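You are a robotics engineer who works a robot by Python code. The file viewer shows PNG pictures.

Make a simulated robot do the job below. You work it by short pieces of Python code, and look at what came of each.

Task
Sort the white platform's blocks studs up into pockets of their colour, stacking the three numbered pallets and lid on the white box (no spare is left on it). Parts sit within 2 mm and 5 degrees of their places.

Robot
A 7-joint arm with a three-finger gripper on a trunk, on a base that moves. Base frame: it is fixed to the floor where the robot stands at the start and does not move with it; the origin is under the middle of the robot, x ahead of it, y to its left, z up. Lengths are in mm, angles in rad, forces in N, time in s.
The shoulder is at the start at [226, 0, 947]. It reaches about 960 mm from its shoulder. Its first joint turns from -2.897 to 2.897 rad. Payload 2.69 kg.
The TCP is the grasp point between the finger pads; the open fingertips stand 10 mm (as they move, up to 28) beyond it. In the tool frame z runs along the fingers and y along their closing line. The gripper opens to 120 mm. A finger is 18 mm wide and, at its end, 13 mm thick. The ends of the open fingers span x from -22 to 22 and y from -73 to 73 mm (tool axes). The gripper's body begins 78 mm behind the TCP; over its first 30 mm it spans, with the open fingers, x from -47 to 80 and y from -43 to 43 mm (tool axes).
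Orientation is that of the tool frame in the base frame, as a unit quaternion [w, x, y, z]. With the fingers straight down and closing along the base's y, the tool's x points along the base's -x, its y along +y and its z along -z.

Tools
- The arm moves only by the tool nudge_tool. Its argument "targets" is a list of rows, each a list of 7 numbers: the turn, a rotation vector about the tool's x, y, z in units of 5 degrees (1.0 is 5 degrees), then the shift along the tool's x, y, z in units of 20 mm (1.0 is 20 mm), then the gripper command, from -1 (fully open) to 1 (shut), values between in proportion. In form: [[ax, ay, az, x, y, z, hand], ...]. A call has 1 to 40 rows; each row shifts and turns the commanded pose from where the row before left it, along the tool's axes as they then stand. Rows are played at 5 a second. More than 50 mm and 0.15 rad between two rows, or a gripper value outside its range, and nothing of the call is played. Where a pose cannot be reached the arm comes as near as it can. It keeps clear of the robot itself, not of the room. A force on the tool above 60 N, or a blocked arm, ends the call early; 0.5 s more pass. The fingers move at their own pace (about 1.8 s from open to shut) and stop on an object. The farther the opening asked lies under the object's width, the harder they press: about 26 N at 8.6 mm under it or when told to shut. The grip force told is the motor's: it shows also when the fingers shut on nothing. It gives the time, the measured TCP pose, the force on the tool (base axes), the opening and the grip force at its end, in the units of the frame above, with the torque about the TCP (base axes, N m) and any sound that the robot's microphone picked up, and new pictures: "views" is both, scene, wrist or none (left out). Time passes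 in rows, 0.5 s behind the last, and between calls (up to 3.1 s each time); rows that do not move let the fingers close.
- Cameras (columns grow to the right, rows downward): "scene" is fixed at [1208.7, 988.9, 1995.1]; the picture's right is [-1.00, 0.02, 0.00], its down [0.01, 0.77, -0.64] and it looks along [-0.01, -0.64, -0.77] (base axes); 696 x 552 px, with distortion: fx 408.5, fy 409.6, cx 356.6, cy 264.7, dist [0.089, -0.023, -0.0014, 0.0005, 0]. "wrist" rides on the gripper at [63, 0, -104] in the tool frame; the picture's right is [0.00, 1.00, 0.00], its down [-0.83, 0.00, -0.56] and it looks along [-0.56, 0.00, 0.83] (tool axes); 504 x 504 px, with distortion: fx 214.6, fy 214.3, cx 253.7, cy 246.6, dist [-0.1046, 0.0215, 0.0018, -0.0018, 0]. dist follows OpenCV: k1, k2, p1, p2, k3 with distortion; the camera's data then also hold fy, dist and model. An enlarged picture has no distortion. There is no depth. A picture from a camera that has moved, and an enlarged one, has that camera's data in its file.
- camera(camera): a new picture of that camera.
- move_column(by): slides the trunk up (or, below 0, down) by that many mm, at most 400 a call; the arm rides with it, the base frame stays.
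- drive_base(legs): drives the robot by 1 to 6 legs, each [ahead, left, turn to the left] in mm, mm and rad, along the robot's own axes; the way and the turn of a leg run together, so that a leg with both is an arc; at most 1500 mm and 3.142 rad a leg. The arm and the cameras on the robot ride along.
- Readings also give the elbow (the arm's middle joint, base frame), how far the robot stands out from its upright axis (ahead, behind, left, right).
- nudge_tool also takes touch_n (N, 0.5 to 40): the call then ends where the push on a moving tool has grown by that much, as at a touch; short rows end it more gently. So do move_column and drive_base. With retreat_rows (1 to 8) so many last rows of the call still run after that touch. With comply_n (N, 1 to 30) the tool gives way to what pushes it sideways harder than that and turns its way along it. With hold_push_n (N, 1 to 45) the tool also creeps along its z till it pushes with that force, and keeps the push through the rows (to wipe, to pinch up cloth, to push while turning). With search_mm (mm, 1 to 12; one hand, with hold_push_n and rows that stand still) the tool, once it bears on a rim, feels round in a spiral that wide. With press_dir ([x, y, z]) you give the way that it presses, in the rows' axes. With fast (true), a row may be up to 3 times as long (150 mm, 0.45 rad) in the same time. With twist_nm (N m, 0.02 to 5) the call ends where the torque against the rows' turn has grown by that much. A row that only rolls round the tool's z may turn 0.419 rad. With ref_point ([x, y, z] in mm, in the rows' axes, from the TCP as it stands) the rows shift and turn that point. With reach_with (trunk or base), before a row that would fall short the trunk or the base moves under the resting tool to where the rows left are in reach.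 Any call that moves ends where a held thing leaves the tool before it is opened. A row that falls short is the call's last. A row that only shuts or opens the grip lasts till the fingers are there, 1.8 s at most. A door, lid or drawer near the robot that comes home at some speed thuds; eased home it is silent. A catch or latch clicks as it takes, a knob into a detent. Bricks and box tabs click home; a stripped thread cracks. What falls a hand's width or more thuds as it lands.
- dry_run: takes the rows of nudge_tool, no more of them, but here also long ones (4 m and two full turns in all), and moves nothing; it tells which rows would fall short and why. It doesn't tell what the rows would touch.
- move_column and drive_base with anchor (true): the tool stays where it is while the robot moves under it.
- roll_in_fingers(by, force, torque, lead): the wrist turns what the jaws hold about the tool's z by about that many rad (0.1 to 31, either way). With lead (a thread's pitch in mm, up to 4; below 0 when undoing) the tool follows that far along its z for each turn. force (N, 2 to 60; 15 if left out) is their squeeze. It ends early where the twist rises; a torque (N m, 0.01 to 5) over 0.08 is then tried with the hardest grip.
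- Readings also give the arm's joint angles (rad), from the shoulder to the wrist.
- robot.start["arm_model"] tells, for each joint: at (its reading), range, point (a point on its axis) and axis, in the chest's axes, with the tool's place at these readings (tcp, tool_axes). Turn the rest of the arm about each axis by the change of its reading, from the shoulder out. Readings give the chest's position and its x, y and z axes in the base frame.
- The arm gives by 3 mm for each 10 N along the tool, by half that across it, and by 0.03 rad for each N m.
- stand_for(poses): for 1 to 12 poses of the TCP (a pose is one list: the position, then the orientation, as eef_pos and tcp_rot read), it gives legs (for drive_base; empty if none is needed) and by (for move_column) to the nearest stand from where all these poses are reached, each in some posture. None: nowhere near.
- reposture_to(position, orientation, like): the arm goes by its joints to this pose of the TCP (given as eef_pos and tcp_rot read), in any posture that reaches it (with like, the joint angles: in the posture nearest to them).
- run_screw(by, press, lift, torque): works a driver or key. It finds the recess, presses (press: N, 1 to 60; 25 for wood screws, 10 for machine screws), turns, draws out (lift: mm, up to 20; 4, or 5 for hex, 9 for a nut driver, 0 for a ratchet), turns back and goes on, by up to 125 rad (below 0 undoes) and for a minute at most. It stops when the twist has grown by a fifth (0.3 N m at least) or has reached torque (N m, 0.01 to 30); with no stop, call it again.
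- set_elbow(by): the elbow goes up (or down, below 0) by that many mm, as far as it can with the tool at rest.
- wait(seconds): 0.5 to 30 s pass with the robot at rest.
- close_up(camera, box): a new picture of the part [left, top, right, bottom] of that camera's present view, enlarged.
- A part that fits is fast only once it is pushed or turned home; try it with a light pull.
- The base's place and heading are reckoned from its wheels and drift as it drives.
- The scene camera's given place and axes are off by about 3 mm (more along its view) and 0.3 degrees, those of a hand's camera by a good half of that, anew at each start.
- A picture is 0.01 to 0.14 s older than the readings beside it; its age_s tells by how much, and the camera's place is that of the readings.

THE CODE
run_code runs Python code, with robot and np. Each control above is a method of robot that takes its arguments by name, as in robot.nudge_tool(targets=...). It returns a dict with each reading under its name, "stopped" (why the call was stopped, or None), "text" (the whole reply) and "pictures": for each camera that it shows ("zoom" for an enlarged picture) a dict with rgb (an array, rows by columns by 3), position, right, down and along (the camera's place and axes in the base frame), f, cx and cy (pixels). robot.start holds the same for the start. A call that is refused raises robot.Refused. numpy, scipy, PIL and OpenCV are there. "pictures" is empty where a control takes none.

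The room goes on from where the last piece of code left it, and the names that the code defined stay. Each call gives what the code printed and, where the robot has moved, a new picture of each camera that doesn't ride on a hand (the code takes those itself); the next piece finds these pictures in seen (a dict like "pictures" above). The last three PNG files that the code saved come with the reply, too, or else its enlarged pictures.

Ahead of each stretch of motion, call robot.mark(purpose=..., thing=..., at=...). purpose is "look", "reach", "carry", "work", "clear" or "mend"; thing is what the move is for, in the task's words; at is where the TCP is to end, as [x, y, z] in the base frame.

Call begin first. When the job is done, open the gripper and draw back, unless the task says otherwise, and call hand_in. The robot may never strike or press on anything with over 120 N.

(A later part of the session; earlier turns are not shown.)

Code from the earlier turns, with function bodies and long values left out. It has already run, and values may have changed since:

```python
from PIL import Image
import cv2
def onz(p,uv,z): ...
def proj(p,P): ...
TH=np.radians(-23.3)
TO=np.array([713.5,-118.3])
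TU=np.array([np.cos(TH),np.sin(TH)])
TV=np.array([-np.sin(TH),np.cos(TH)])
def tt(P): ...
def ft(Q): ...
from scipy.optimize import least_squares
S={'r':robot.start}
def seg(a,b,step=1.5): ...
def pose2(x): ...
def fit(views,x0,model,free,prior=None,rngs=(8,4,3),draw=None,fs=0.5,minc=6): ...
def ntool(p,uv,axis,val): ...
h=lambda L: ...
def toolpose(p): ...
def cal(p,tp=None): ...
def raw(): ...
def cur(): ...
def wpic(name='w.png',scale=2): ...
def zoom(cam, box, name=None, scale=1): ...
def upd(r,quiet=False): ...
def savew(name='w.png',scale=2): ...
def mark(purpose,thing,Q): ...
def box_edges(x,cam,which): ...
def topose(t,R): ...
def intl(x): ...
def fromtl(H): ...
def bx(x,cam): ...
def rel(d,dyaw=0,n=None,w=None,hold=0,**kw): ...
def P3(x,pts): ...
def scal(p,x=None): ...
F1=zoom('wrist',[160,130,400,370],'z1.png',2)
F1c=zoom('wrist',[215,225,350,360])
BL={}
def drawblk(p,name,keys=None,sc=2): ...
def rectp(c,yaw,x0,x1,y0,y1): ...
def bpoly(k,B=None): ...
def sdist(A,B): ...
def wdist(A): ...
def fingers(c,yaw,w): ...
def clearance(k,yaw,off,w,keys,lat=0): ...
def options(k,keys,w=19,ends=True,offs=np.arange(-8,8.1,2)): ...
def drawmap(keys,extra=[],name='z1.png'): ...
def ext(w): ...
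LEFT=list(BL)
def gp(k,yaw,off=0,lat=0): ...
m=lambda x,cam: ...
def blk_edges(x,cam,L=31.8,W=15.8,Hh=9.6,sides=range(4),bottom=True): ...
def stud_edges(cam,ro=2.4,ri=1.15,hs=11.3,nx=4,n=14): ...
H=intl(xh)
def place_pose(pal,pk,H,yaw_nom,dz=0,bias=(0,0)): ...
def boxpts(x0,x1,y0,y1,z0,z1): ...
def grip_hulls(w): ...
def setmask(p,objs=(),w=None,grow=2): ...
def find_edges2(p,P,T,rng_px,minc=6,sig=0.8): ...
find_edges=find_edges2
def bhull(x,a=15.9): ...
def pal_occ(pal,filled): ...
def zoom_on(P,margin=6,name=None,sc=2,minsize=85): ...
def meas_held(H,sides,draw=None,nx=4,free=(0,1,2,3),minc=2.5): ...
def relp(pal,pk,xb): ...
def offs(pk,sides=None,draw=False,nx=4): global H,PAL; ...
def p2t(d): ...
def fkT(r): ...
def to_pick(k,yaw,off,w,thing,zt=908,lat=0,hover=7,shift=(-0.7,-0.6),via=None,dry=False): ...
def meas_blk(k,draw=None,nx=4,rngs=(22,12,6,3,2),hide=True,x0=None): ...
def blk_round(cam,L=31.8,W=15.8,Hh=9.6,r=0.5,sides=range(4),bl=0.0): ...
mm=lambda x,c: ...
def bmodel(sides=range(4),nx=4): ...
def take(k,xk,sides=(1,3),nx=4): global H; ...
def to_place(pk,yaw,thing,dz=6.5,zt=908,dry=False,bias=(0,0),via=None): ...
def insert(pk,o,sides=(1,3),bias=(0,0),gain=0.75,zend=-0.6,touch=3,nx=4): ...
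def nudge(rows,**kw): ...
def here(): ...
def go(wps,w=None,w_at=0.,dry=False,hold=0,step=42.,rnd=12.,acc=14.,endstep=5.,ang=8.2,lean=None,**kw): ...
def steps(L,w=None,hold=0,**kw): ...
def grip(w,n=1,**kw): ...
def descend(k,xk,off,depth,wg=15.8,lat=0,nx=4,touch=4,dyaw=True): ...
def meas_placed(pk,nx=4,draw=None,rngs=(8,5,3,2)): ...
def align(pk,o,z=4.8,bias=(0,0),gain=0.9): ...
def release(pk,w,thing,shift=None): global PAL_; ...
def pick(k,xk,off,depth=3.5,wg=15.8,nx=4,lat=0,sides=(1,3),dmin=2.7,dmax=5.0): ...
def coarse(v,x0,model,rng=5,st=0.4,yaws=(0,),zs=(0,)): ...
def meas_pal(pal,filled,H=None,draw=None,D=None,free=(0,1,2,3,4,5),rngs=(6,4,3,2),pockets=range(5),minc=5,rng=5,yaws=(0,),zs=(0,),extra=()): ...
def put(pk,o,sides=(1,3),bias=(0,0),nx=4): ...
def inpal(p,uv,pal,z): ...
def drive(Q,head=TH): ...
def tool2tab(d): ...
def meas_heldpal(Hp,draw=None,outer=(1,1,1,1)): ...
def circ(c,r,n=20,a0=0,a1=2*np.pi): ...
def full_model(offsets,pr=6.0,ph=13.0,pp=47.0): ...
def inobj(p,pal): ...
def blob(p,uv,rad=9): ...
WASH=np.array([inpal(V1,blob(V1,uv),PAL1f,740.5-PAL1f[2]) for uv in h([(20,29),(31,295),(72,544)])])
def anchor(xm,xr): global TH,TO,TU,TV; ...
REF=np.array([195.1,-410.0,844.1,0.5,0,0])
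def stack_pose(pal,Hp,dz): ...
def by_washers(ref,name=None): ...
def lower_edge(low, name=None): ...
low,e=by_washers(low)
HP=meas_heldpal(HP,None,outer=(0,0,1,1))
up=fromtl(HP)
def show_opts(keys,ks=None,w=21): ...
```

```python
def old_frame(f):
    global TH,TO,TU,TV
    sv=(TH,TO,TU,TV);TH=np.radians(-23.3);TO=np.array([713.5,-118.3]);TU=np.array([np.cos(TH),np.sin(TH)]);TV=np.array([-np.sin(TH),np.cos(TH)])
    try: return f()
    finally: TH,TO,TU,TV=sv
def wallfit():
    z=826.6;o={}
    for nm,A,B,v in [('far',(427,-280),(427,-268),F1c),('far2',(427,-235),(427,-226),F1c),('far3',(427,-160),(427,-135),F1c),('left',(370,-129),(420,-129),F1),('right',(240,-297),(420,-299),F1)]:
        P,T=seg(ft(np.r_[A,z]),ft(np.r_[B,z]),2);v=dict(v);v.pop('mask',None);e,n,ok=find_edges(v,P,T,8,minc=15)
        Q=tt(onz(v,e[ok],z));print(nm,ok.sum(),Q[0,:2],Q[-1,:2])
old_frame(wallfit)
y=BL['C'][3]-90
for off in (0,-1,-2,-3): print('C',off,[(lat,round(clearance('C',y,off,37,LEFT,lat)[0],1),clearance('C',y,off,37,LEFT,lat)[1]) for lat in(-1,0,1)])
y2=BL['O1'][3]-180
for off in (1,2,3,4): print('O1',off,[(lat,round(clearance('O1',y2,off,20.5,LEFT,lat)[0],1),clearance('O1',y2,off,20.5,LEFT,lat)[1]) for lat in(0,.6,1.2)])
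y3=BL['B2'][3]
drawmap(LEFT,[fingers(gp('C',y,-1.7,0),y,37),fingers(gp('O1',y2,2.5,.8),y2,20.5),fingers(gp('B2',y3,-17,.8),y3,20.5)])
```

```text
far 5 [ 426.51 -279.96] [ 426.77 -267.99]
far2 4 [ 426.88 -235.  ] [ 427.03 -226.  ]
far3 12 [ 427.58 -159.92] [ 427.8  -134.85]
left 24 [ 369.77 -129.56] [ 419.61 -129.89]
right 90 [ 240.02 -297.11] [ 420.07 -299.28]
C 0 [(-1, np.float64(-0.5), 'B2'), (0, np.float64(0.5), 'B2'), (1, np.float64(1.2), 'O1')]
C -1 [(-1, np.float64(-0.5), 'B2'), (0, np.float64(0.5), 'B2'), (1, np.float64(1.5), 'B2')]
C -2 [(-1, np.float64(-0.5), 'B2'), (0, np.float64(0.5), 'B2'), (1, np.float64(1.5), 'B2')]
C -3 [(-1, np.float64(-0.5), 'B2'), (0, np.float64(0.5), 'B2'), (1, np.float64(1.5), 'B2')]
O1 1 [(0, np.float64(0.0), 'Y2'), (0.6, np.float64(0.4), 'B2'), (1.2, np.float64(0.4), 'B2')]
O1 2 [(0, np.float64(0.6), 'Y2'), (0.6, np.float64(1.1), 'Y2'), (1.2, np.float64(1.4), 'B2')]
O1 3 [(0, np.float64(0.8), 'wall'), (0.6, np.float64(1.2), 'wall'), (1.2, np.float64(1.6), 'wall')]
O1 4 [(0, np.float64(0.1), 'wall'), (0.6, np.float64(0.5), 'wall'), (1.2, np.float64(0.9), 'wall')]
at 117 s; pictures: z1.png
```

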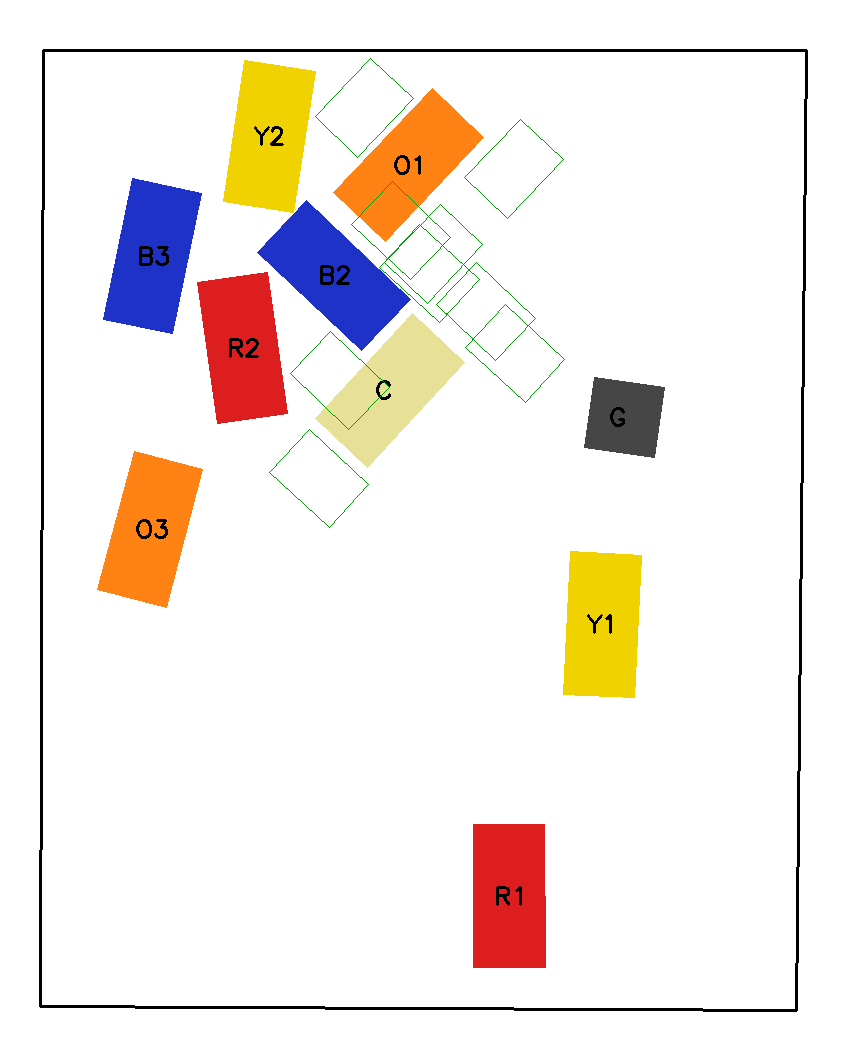

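```python
yC=BL['C'][3]-90
print([(off,lat,round(clearance('C',yC,off,39,LEFT,lat)[0],1),clearance('C',yC,off,39,LEFT,lat)[1]) for off in(0,-1,-2) for lat in(1.5,2.2)])
mark('clear','pallet 2',[195,-410,920])
r=grip(120)
FILLED=[]
x,q,v=meas_pal(up,[],None,'z2.png');PAL=x[:6];low,e=by_washers(low);print(PAL,q,'over pallet 1:',PAL-low)
PAL2S=PAL.copy()
r=to_pick('C',yC,-1.0,39,'cream block',lat=2.1,hover=8,shift=(-1,-1))
savew()
xk=meas_blk('C','z1.png')
```

```text
[(0, 1.5, np.float64(1.2), 'O1'), (0, 2.2, np.float64(1.2), 'O1'), (-1, 1.5, np.float64(2.2), 'O1'), (-1, 2.2, np.float64(2.2), 'O1'), (-2, 1.5, np.float64(3.0), 'B2'), (-2, 2.2, np.float64(3.2), 'O1')]
t 118.2 stop None | T [ 194.9 -408.5  872. ] yaw -89.64 tilt [-0.13  0.06] | w 119.8 gf 0.1 F [-0.2, 0.2, -0.4] | elbow [ -62. -160. 1050.] q [-1.335, 1.841, 1.264, 2.091, 1.182, 1.691, 0.705] chest z 943.7
  measured - commanded [ 0.52  1.49 -0.53] [ 0.02  0.05 -0.21]
[ 195.06 -408.2   861.37    0.23   -0.18   -0.03] (235, 0.15, 1.0) over pallet 1: [ 0.71 -0.15 17.04  0.03 -0.18 -0.03]
t 123.1 stop None | T [ 353.9 -208.6  871.4] yaw 47.32 tilt [-0.26  0.01] | w 38.7 gf 0.0 F [0.0, 0.6, -0.5] | elbow [  -9. -198. 1078.] q [-1.148, 1.96, 1.663, 1.236, 1.173, 1.62, -0.941] chest z 944.1
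  measured - commanded [ 2.71  1.13 -1.66] [0.02 0.26 0.17]
  block C [ 351.98 -208.05  827.9   136.71] (170, 0.13, 1.0) vs map [ 0.67 -1.45  0.4  -0.44] in tool [-0.68 -1.7  43.52]
at 123 s; pictures: scene, z2.png, w.png, z1.png
```

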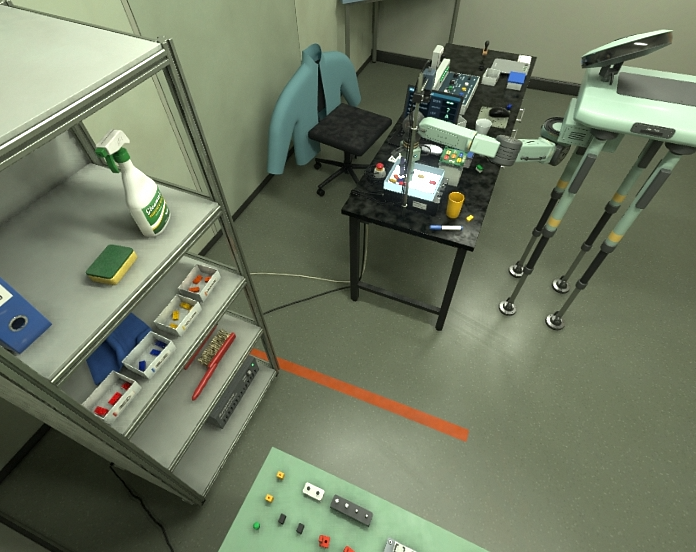

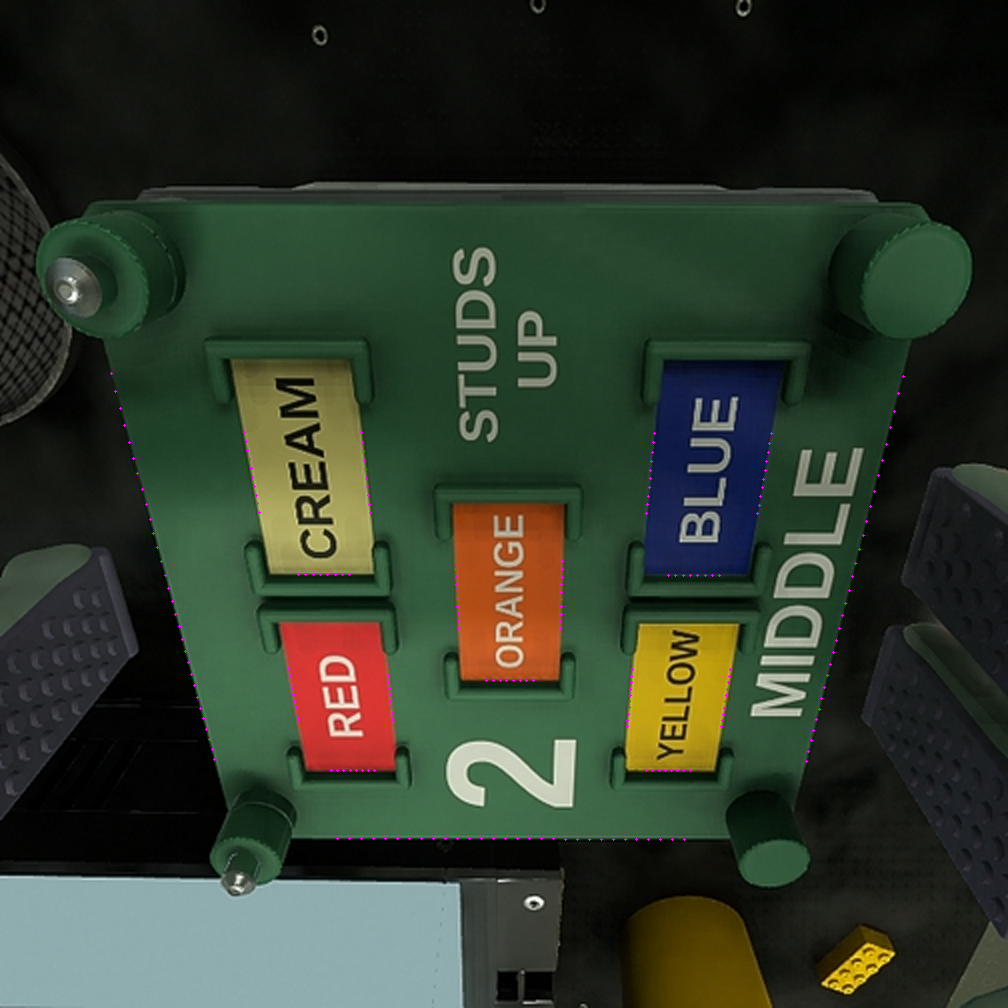

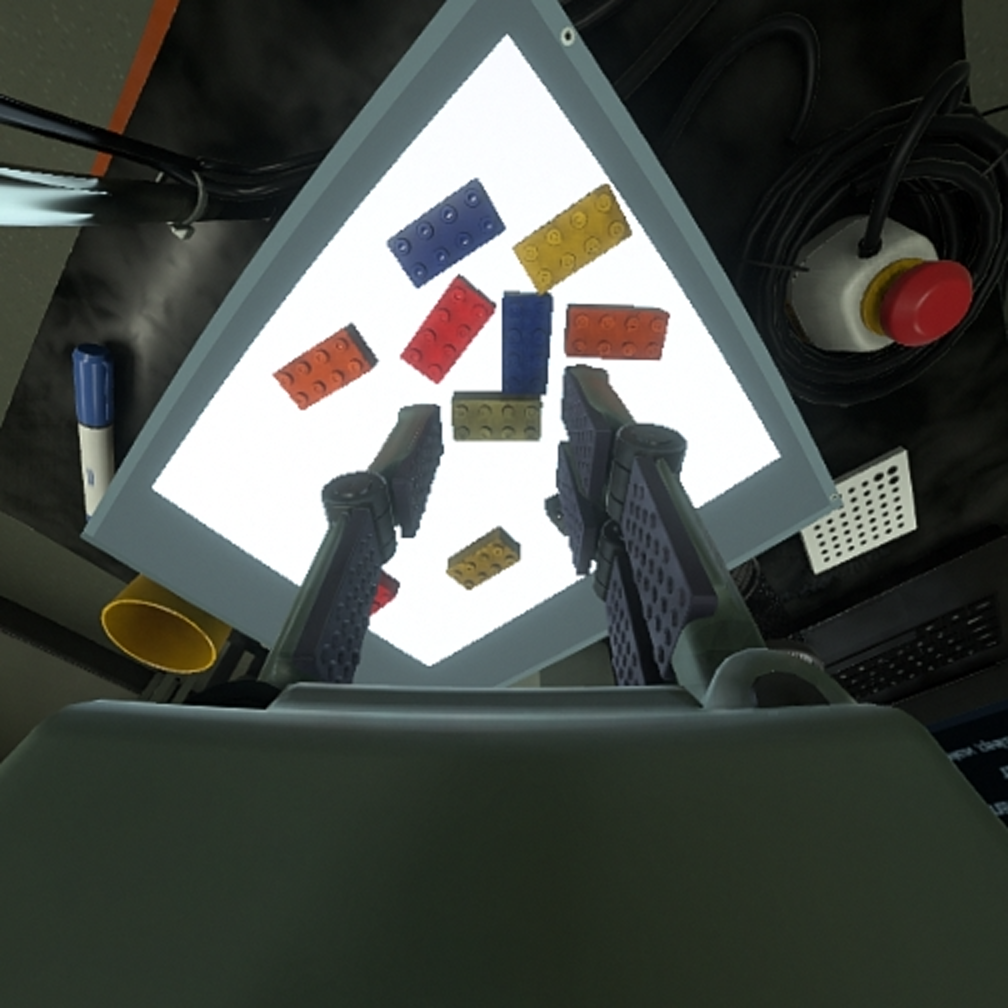

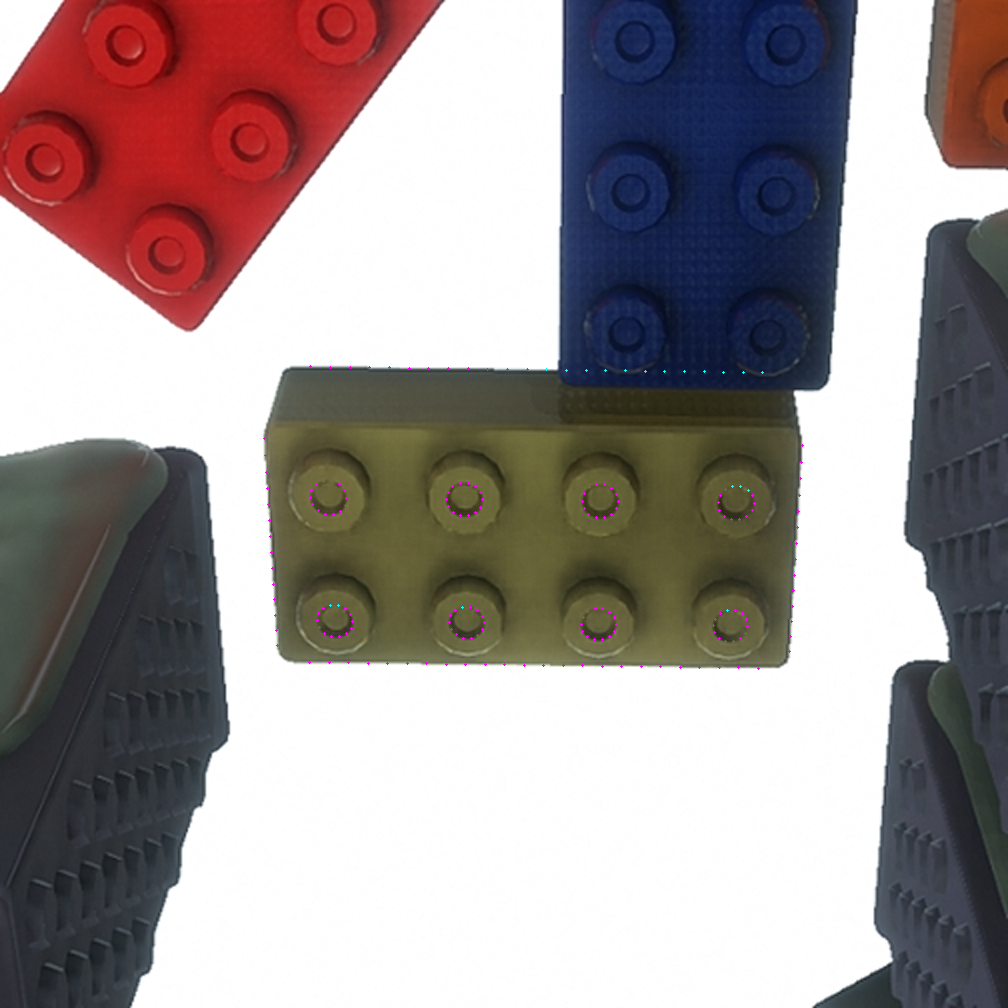

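```python
def remap(keys,d0,box):
    v=zoom('wrist',box);setmask(v,grow=1);out={}
    for k in keys:
        nx=2 if k=='G' else 4;x0=BL[k]+np.r_[d0,0,0,0];v2=zoom_on(bhull(x0),14);setmask(v2,grow=1)
        x=coarse(v2,x0,bmodel(nx=nx),2.5,0.35,yaws=(-1,0,1));x,q=fit([v2],x,bmodel(nx=nx),[0,1,3],rngs=(5,3,2),minc=3);out[k]=x;print(k,x[:4],(x-BL[k])[:4],q)
    return out
new=remap(['B2','R2','B3','Y2','O1','O3'],(xk-BL['C'])[:3],[120,20,400,300])
vw=zoom('wrist',[70,5,400,335],'z2.png',2);z=xk[2]
for nm,A,B in [('far',(427.5,-290),(427.5,-135)),('left',(290,-130),(420,-130))]:
    P,T=seg(ft(np.r_[A,z]),ft(np.r_[B,z]),4);e,n,ok=find_edges(vw,P,T,12,minc=20);Q=tt(onz(vw,e[ok],z));print(nm,ok.sum(),Q[::6,:2].round(1).tolist())
print('pole tie',tt(onz(S['w'],(96,101),800)),tt(onz(S['w'],(96,101),780)))
```

```text
B2 [ 376.77 -195.61  827.9    46.22] [-0.09 -1.55  0.4  -0.23] (187, 0.14, 1.0)
R2 [ 361.13 -175.21  827.9     7.99] [ 0.38 -1.42  0.4  -0.17] (184, 0.12, 1.0)
B3 [ 381.4  -155.48  827.9   -12.02] [ 0.23 -1.68  0.4  -0.36] (163, 0.07, 1.0)
Y2 [ 407.42 -181.29  827.9    -8.86] [-0.35 -1.54  0.4  -0.27] (187, 0.09, 1.0)
O1 [ 401.13 -212.03  827.9   136.2 ] [-0.3  -1.3   0.4  -0.43] (188, 0.16, 1.0)
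O3 [ 321.35 -154.68  827.9   -15.21] [ 0.94 -1.41  0.4  -0.34] (179, 0.2, 1.0)
far 38 [[425.1, -290.0], [425.4, -264.7], [425.8, -239.5], [426.1, -214.3], [426.5, -189.2], [426.8, -164.1], [427.1, -139.1]]
left 32 [[290.0, -129.9], [315.2, -130.3], [340.4, -130.7], [365.8, -131.1], [391.1, -131.5], [416.5, -131.9]]
pole tie [319.46 -79.76 800.  ] [310.54 -70.11 780.  ]
at 123 s; pictures: z2.png
```

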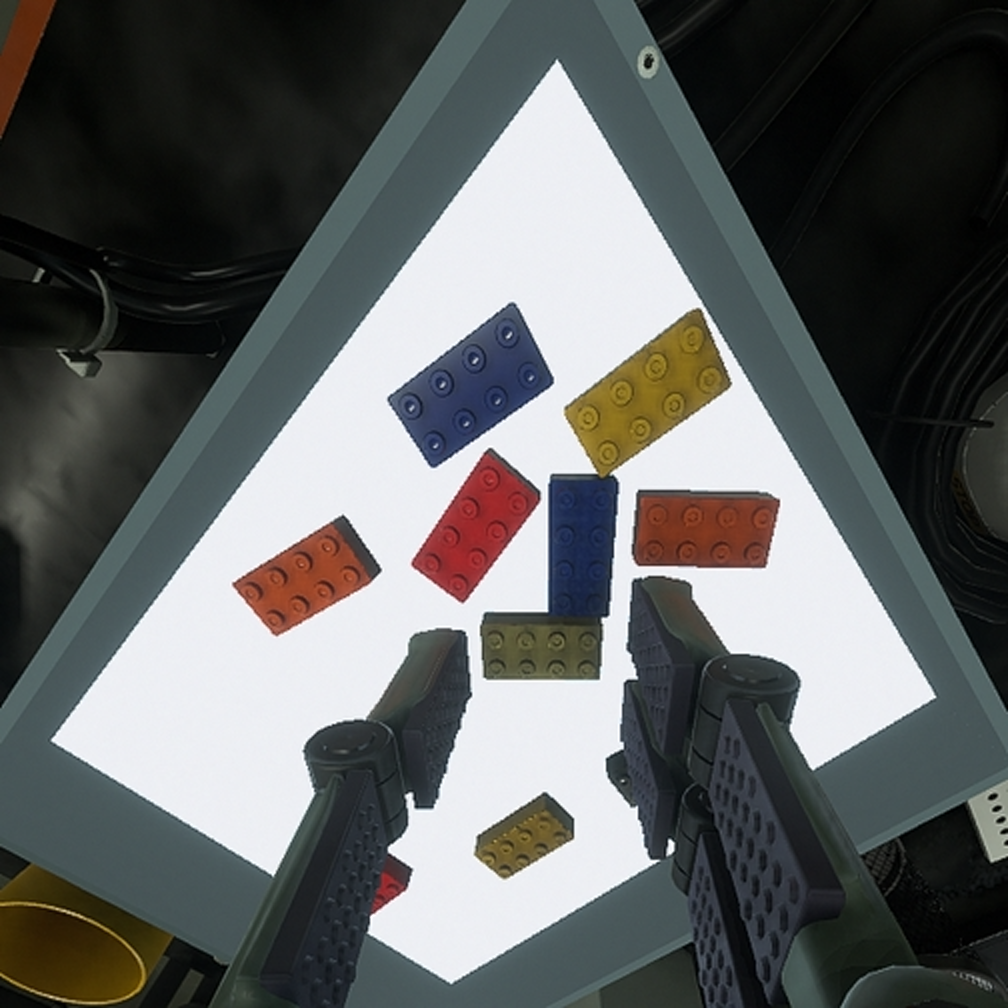

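```python
for k in ('R1','Y1','G'): BL[k]=BL[k]+[1.0,-1.2,0.4,-0.3,0,0]
BL.update(new);BL['C']=xk.copy();ZP=827.8
WALL=np.array([[214.,-297.5],[215.5,-128.8],[427.2,-132.1],[425.,-300.5]])
print(clearance('C',yC,-1,38.7,LEFT,2.0))
xk,ok=pick('C',xk,-1.0,depth=4,wg=31.8,lat=2.0,sides=(0,2),dmax=5.8);print(ok)
```

```text
(np.float64(1.6840148885909842), 'O1')
t 124.0 stop None | T [ 351.4 -210.   861.5] yaw 46.80 tilt [-0.16  0.05] | w 38.7 gf 0.0 F [-0.1, 0.8, -0.3] | elbow [  -9. -194. 1073.] q [-1.159, 1.951, 1.667, 1.265, 1.18, 1.6, -0.944] chest z 944.1
  measured - commanded [ 0.43  0.84 -1.1 ] [0.05 0.09 0.21]
  block C [ 351.94 -207.84  827.68  136.68] (170, 0.14, 1.0) vs map [-0.04  0.21 -0.23 -0.03] in tool [ 2.02 -1.08 33.84]
  asked [-0.96 -1.46 -9.97] error in tool [1.02 0.92 0.29] depth 3.71
t 125.1 stop None | T [ 351.4 -210.   861.6] yaw 46.80 tilt [-0.16  0.05] | w 32.2 gf 12.6 F [-0.4, 0.8, -0.6] | elbow [  -9. -194. 1073.] q [-1.161, 1.951, 1.667, 1.265, 1.18, 1.6, -0.944] chest z 944.2
  measured - commanded [ 0.24  0.61 -0.67] [0.03 0.06 0.15]
  held [ 1.98 -0.1  33.81] yaw in tool -89.65 (145, 0.13, 1.0) free tilt [ 0.12 -0.03] depth 3.75
True
at 125 s; pictures: scene, z1.png
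```

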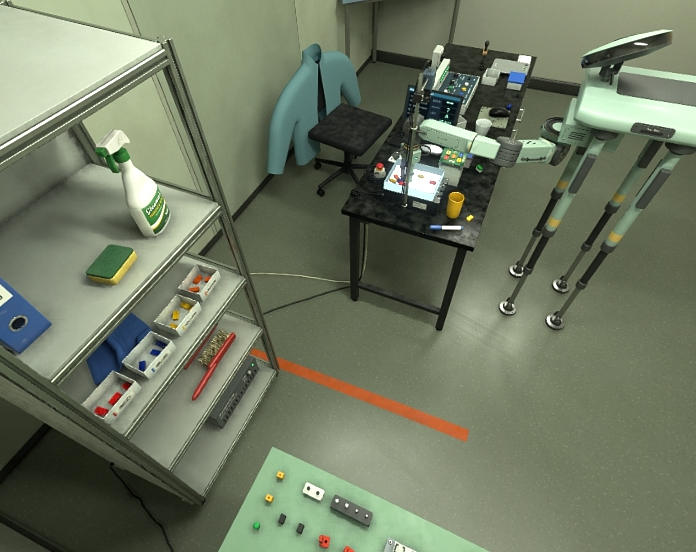

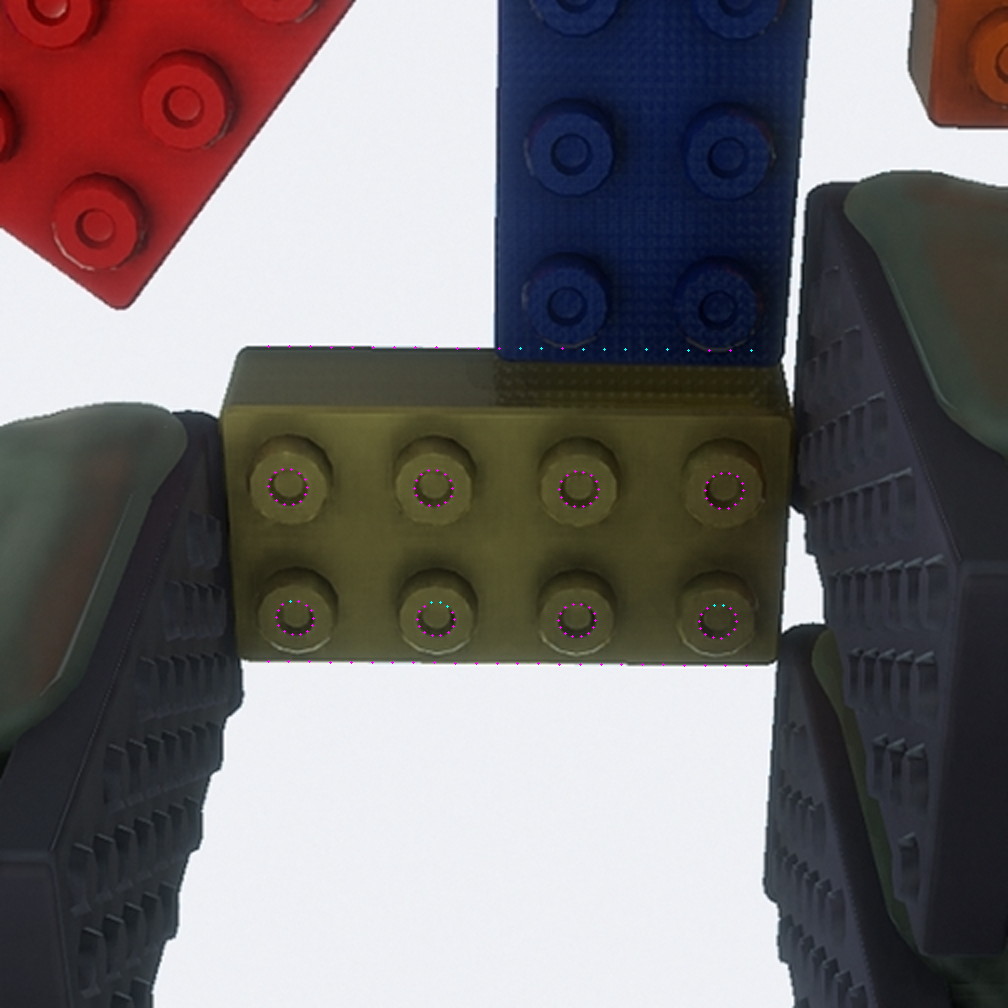

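```python
PAL=np.array([195.3,-409.6,861.2,0.3,0,0])
r=to_place('fr',-180,'cream block',dz=11,bias=(-1.2,0))
savew()
o=offs('fr',(0,2),True)
```

```text
t 132.1 stop None | T [ 225.3 -427.   906.4] yaw -179.33 tilt [-0.09  0.02] | w 32.2 gf 12.3 F [0.7, 0.2, -0.5] | elbow [ -23. -179. 1056.] q [-1.21, 1.848, 1.215, 1.958, 1.169, 1.78, 2.251] chest z 944.1
  measured - commanded [0.13 2.41 0.44] [0.02 0.09 0.03]
  held [ 1.98 -0.13 33.86] moved [ 0.   -0.03  0.05] (141, 0.21, 0.99)
  pallet [ 196.77 -407.92  861.25    0.37   -0.24    0.03] (209, 0.09, 1.0)  OFFSET [-2.61  0.61 11.23 -0.01]
at 132 s; pictures: scene, w.png, z1.png, z2.png
```

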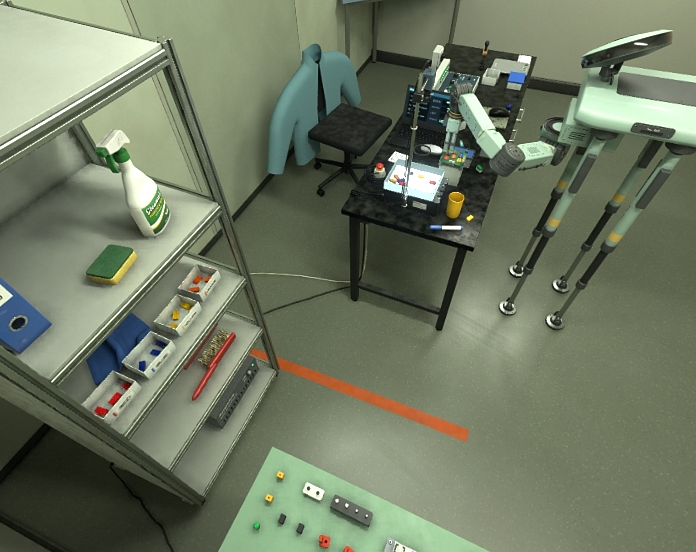

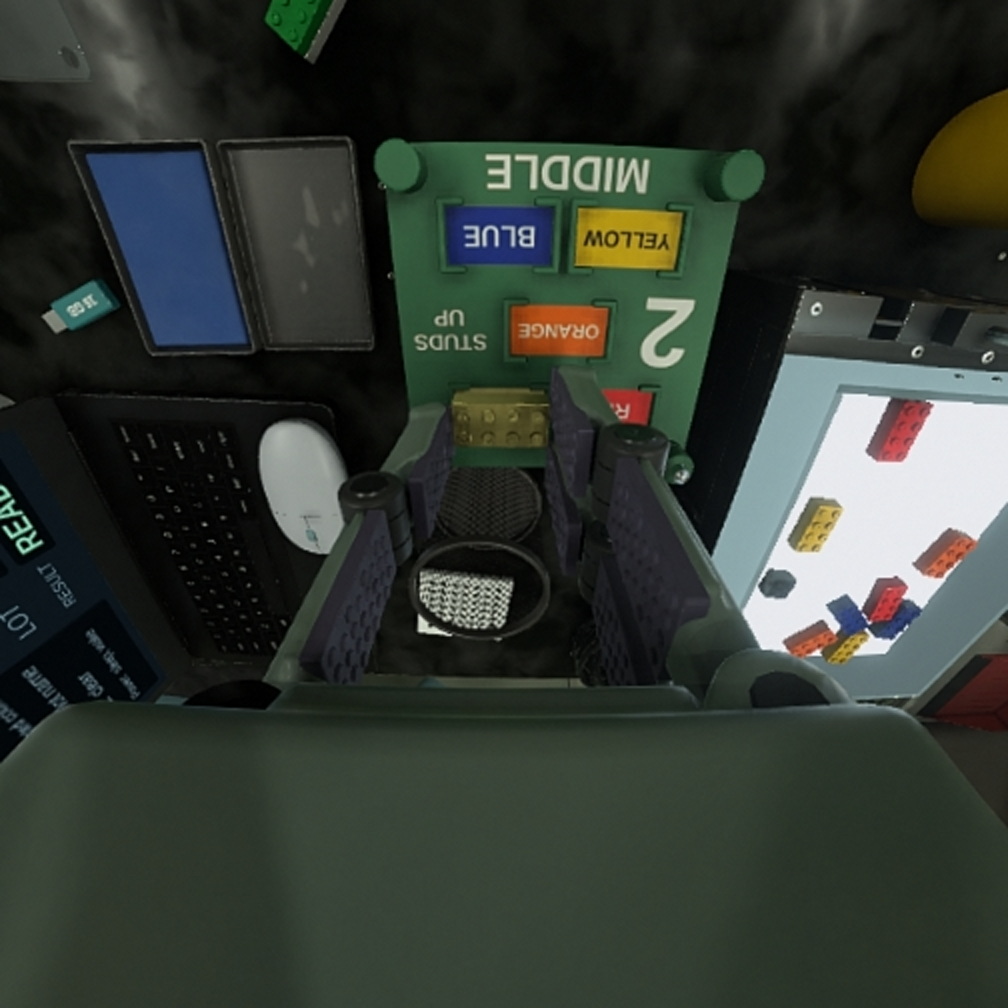

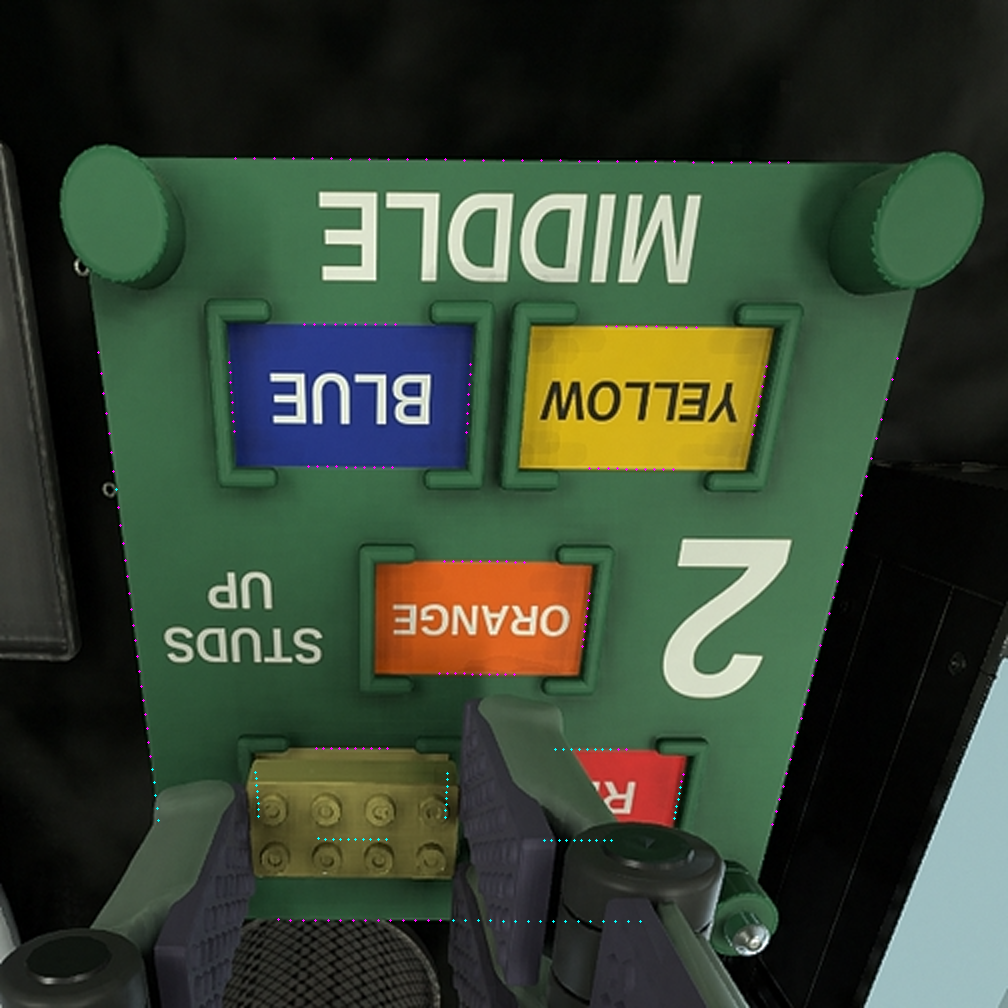

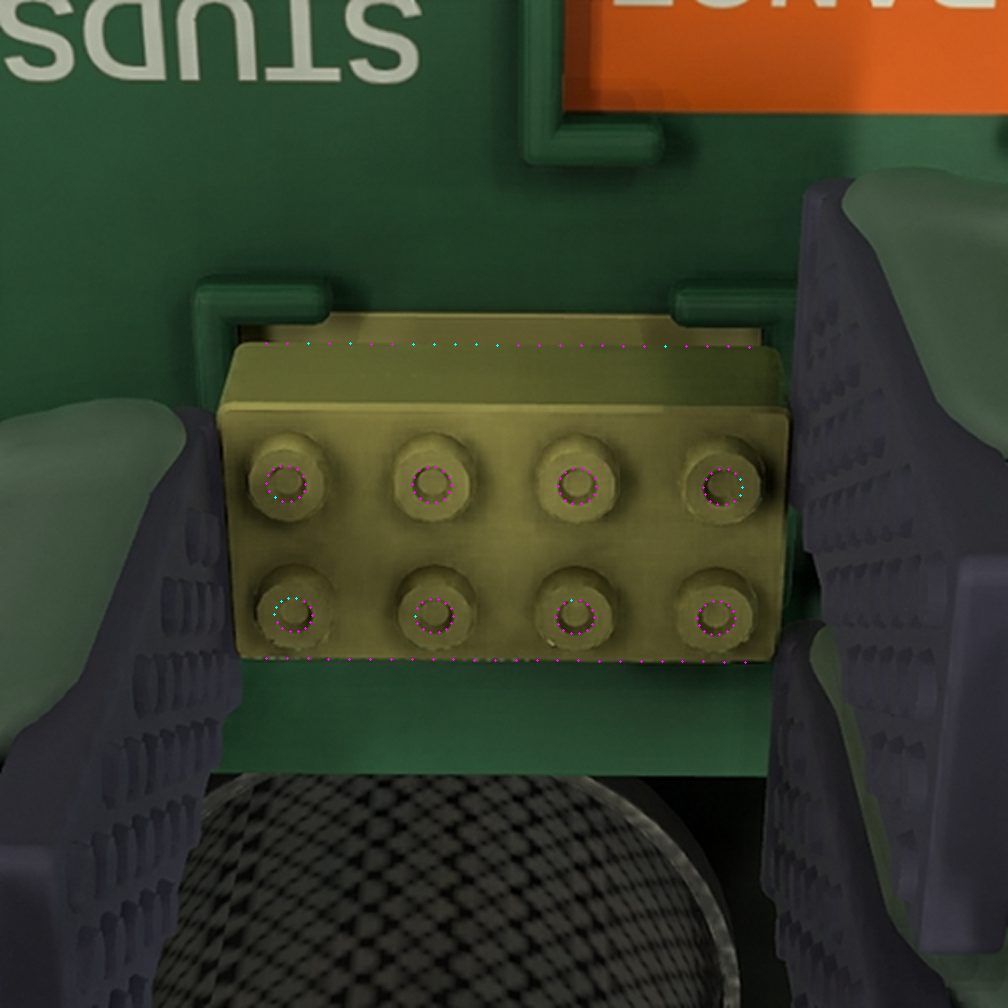

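```python
import inspect
print(o,PAL,H,FILLED,LEFT)
print(here())
```

```text
[-2.61  0.61 11.23 -0.01] [ 196.77 -407.92  861.25    0.37   -0.24    0.03] (array([ 1.98, -0.13, 33.86]), array([[ 0.01, -1.  , -0.  ],
       [-1.  , -0.01, -0.  ],
       [ 0.  ,  0.  , -1.  ]])) [] ['R1', 'R2', 'O3', 'B3', 'B2', 'O1', 'Y2', 'Y1', 'G']
[ 225.23 -428.67  906.14 -179.35]
at 132 s; pictures: none, as the robot has not moved
```

```python
o=put('fr',o,sides=(0,2),bias=(-0.2,0))
print(o,S['r']['stopped'],S['r'].get('force'))
```

```text
t 132.9 stop None | T [ 227.  -429.1  899.1] yaw -179.32 tilt [-0.13  0.08] | w 32.2 gf 13.1 F [-0.6, -1.0, -0.2] | elbow [ -20. -179. 1051.] q [-1.204, 1.84, 1.229, 1.963, 1.182, 1.772, 2.25] chest z 944.1
  measured - commanded [-0.08  0.07 -0.59] [0.07 0.1  0.03]
  pallet [ 196.26 -408.96  860.86    0.37   -0.23    0.03] (209, 0.1, 1.0)  OFFSET [-0.5  -0.38  4.29  0.  ]
  asked [ 1.81 -0.45] -6.42938008956084 got [ 2.11 -0.99 -6.93  0.01]
t 133.8 stop None | T [ 225.9 -428.3  895.8] yaw -179.30 tilt [-0.16  0.04] | w 32.2 gf 12.6 F [-0.5, 0.0, -1.0] | elbow [ -24. -181. 1050.] q [-1.206, 1.834, 1.234, 1.969, 1.189, 1.766, 2.248] chest z 944.1
  measured - commanded [-1.24  0.66  0.32] [0.02 0.1  0.03]
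  held [ 1.93 -0.1  33.87] moved [-0.05  0.04  0.01] (147, 0.18, 1.0)
  pallet [ 195.1  -408.34  861.37    0.31   -0.17    0.06] (199, 0.11, 1.0)  OFFSET [-0.33 -0.16  0.46  0.07]
  asked [0.13 0.17] -4.094493485627549 got [ 0.16  0.22 -3.83  0.06]
[-0.33 -0.16  0.46  0.07] None None
at 134 s; pictures: scene, z1.png, z2.png
```

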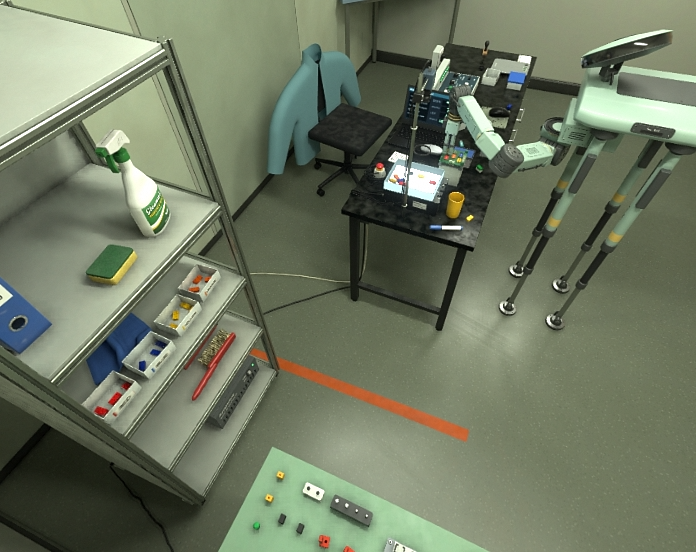

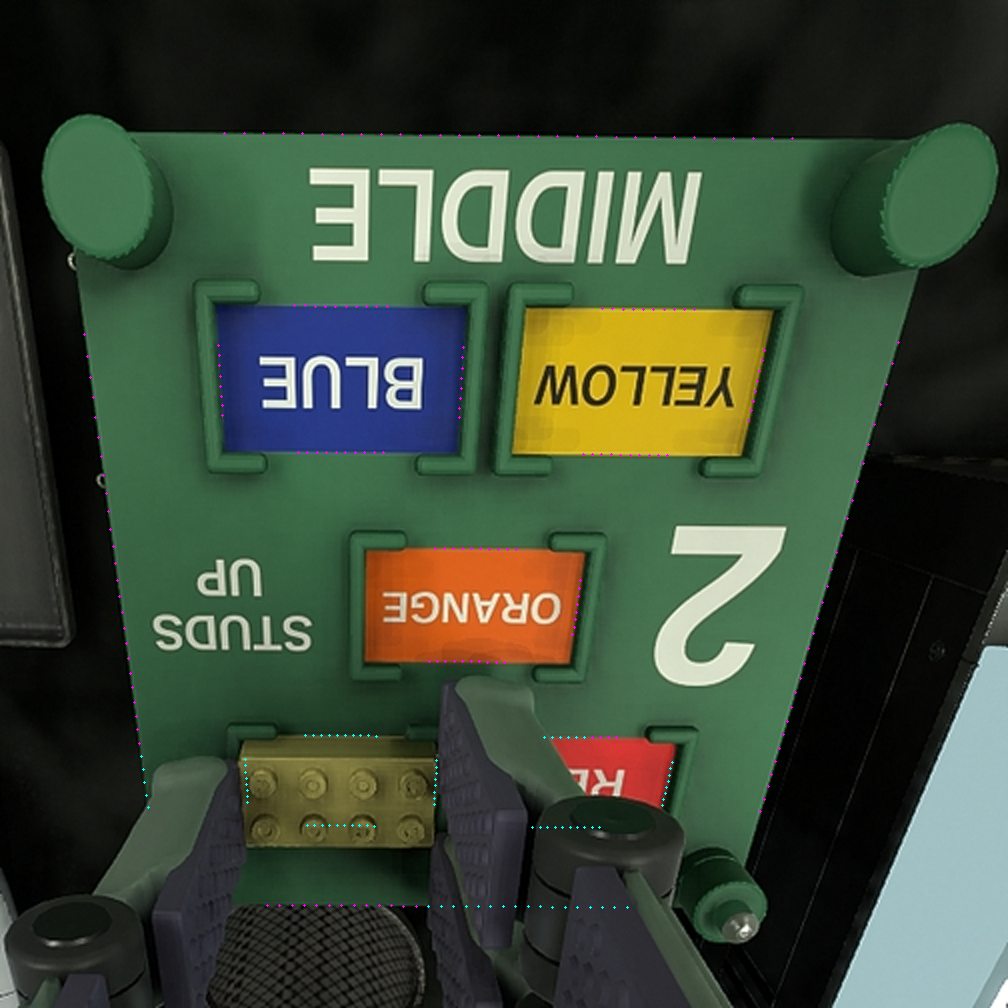

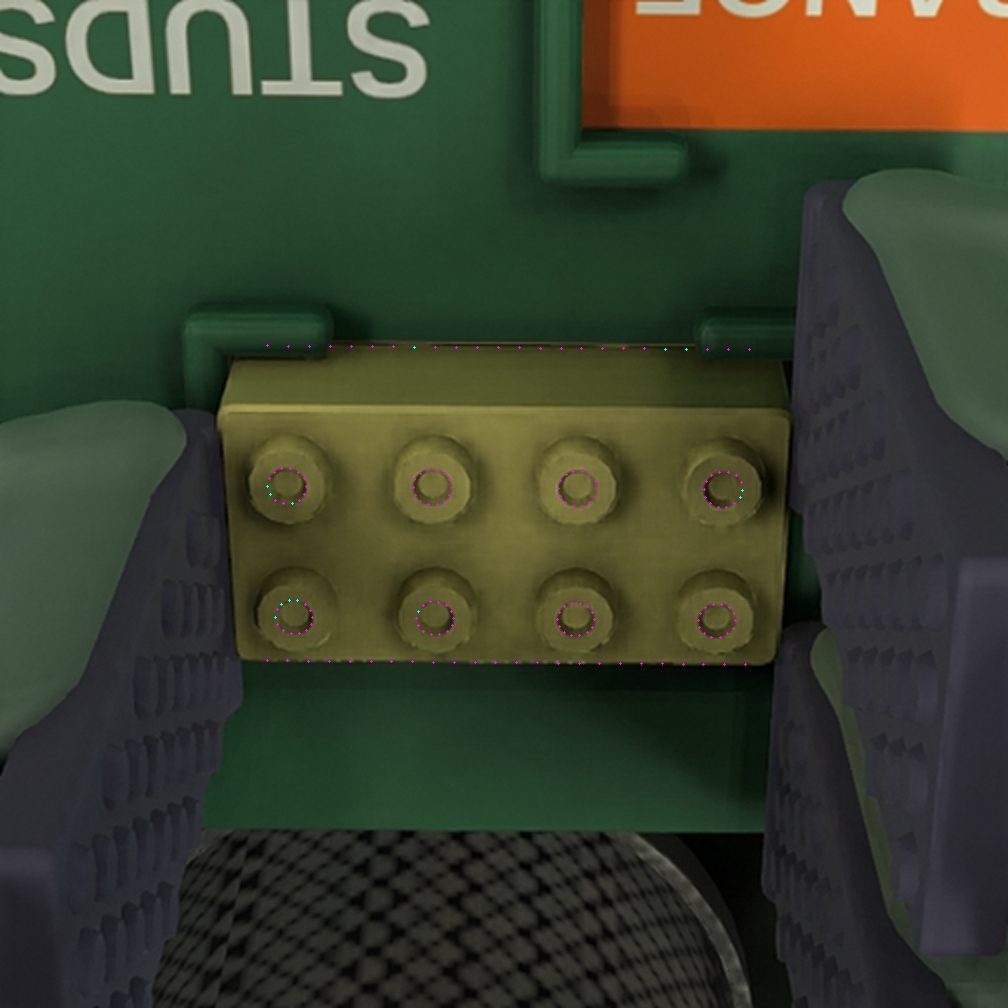

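```python
release('fr',36.5,'cream block')
for k in LEFT: print(k,BL[k][:4])
```

```text
t 134.4 stop None | T [ 225.8 -428.4  895.8] yaw -179.31 tilt [-0.17 -0.02] | w 36.6 gf 0.1 F [-0.6, -0.5, 1.0] | elbow [ -24. -181. 1050.] q [-1.206, 1.834, 1.234, 1.969, 1.189, 1.766, 2.248] chest z 944.1
  measured - commanded [-0.95  0.37  0.23] [-0.05  0.08  0.02]
   fr [-0.29 -0.2  -0.    0.01] (107, 0.13, 1.0)
R1 [ 240.   -234.23  827.9     0.01]
R2 [ 361.13 -175.21  827.9     7.99]
O3 [ 321.35 -154.68  827.9   -15.21]
B3 [ 381.4  -155.48  827.9   -12.02]
B2 [ 376.77 -195.61  827.9    46.22]
O1 [ 401.13 -212.03  827.9   136.2 ]
Y2 [ 407.42 -181.29  827.9    -8.86]
Y1 [ 300.32 -254.97  827.9    -3.48]
G [ 346.3  -259.87  827.9    -8.39]
at 134 s; pictures: scene, z2.png
```

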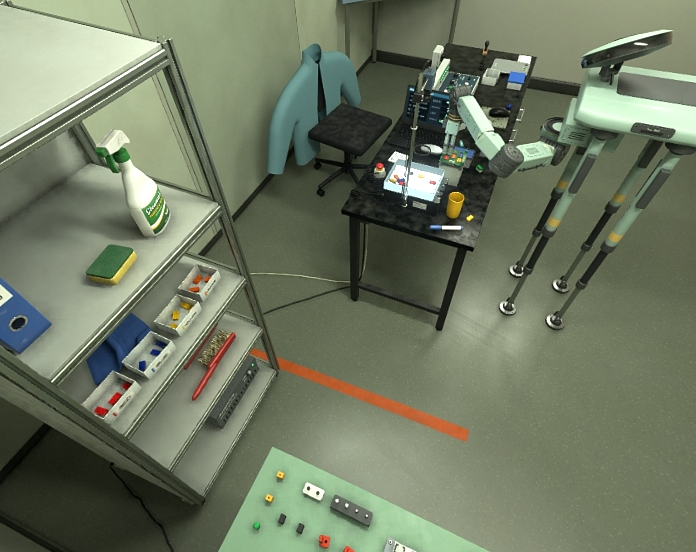

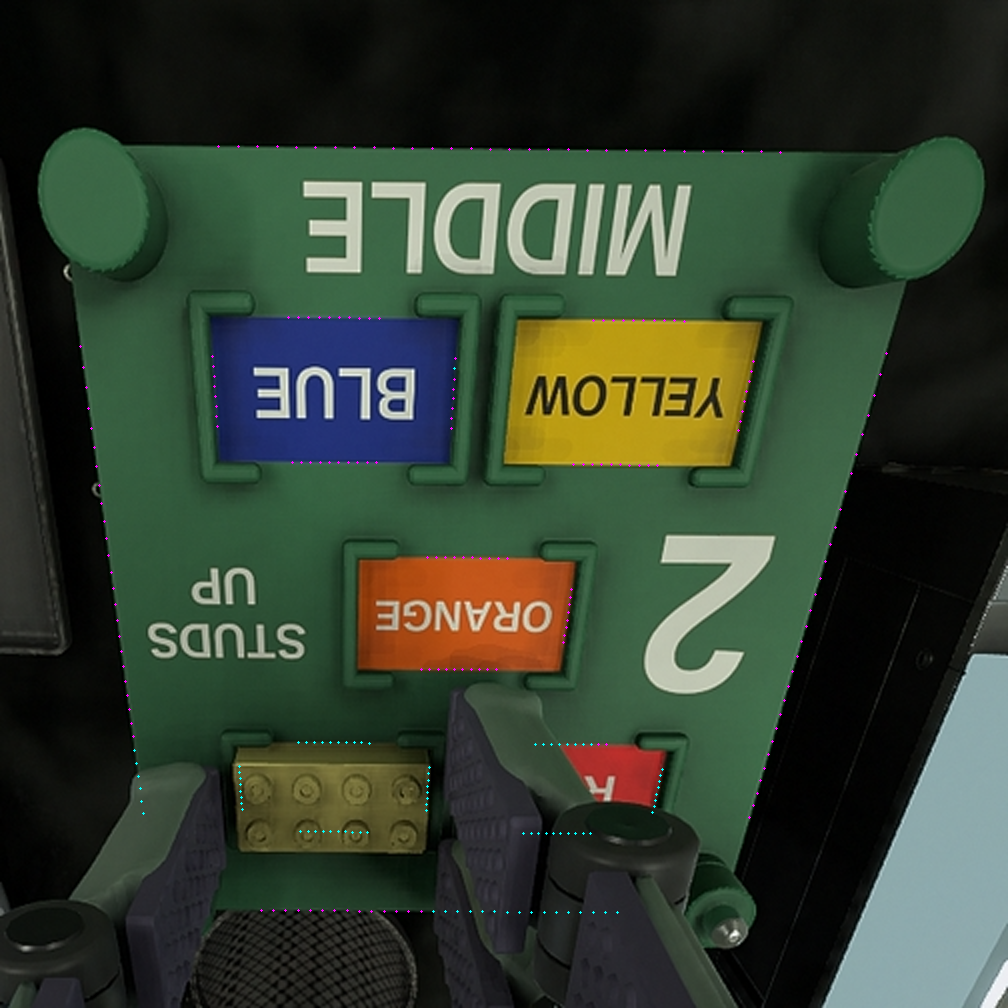

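```python
yaw=BL['O1'][3]-180
for off in (0,1.5,2.5,3.5,5):
    for lat in (0,0.8,1.5):
        print(off,lat,[ (round(clearance('O1',yaw,off,w,LEFT,lat)[0],2),clearance('O1',yaw,off,w,LEFT,lat)[1]) for w in (19.5,20.5,22)])
print(WALL)
```

```text
0 0 [(np.float64(-0.96), 'B2'), (np.float64(-0.96), 'B2'), (np.float64(-1.39), 'Y2')]
0 0.8 [(np.float64(-0.96), 'B2'), (np.float64(-0.96), 'B2'), (np.float64(-0.96), 'B2')]
0 1.5 [(np.float64(-0.96), 'B2'), (np.float64(-0.96), 'B2'), (np.float64(-0.96), 'B2')]
1.5 0 [(np.float64(0.49), 'Y2'), (np.float64(0.08), 'Y2'), (np.float64(-0.53), 'Y2')]
1.5 0.8 [(np.float64(0.54), 'B2'), (np.float64(0.54), 'B2'), (np.float64(0.13), 'Y2')]
1.5 1.5 [(np.float64(0.54), 'B2'), (np.float64(0.54), 'B2'), (np.float64(0.54), 'B2')]
2.5 0 [(np.float64(1.07), 'Y2'), (np.float64(0.66), 'Y2'), (np.float64(0.04), 'Y2')]
2.5 0.8 [(np.float64(1.54), 'B2'), (np.float64(1.3), 'wall'), (np.float64(0.7), 'Y2')]
2.5 1.5 [(np.float64(1.54), 'B2'), (np.float64(1.54), 'B2'), (np.float64(1.26), 'wall')]
3.5 0 [(np.float64(0.36), 'wall'), (np.float64(0.02), 'wall'), (np.float64(-0.49), 'wall')]
3.5 0.8 [(np.float64(0.91), 'wall'), (np.float64(0.57), 'wall'), (np.float64(0.05), 'wall')]
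3.5 1.5 [(np.float64(1.38), 'wall'), (np.float64(1.04), 'wall'), (np.float64(0.53), 'wall')]
5 0 [(np.float64(-0.74), 'wall'), (np.float64(-1.08), 'wall'), (np.float64(-1.59), 'wall')]
5 0.8 [(np.float64(-0.19), 'wall'), (np.float64(-0.53), 'wall'), (np.float64(-1.04), 'wall')]
5 1.5 [(np.float64(0.29), 'wall'), (np.float64(-0.05), 'wall'), (np.float64(-0.56), 'wall')]
[[ 214.  -297.5]
 [ 215.5 -128.8]
 [ 427.2 -132.1]
 [ 425.  -300.5]]
at 134 s; pictures: none, as the robot has not moved
```

```python
yaw=BL['O1'][3]-180
r=to_pick('O1',yaw,2.5,20.5,'orange block',lat=1.2,hover=8)
xk=meas_blk('O1','z1.png')
savew()
```

```text
t 139.2 stop None | T [ 402.4 -215.5  870.4] yaw -43.83 tilt [0.   0.25] | w 20.3 gf 0.1 F [0.8, 0.0, -1.4] | elbow [  45. -225. 1060.] q [-0.977, 1.901, 1.667, 1.002, 1.244, 1.67, 0.705] chest z 946.9
  measured - commanded [ 1.03 -0.3  -2.41] [ 0.25 -0.   -0.03]
  block O1 [ 401.06 -210.95  827.78  136.15] (182, 0.11, 1.0) vs map [-0.07  1.08 -0.12 -0.05] in tool [-3.99 -2.27 42.66]
at 139 s; pictures: scene, z1.png, w.png
```

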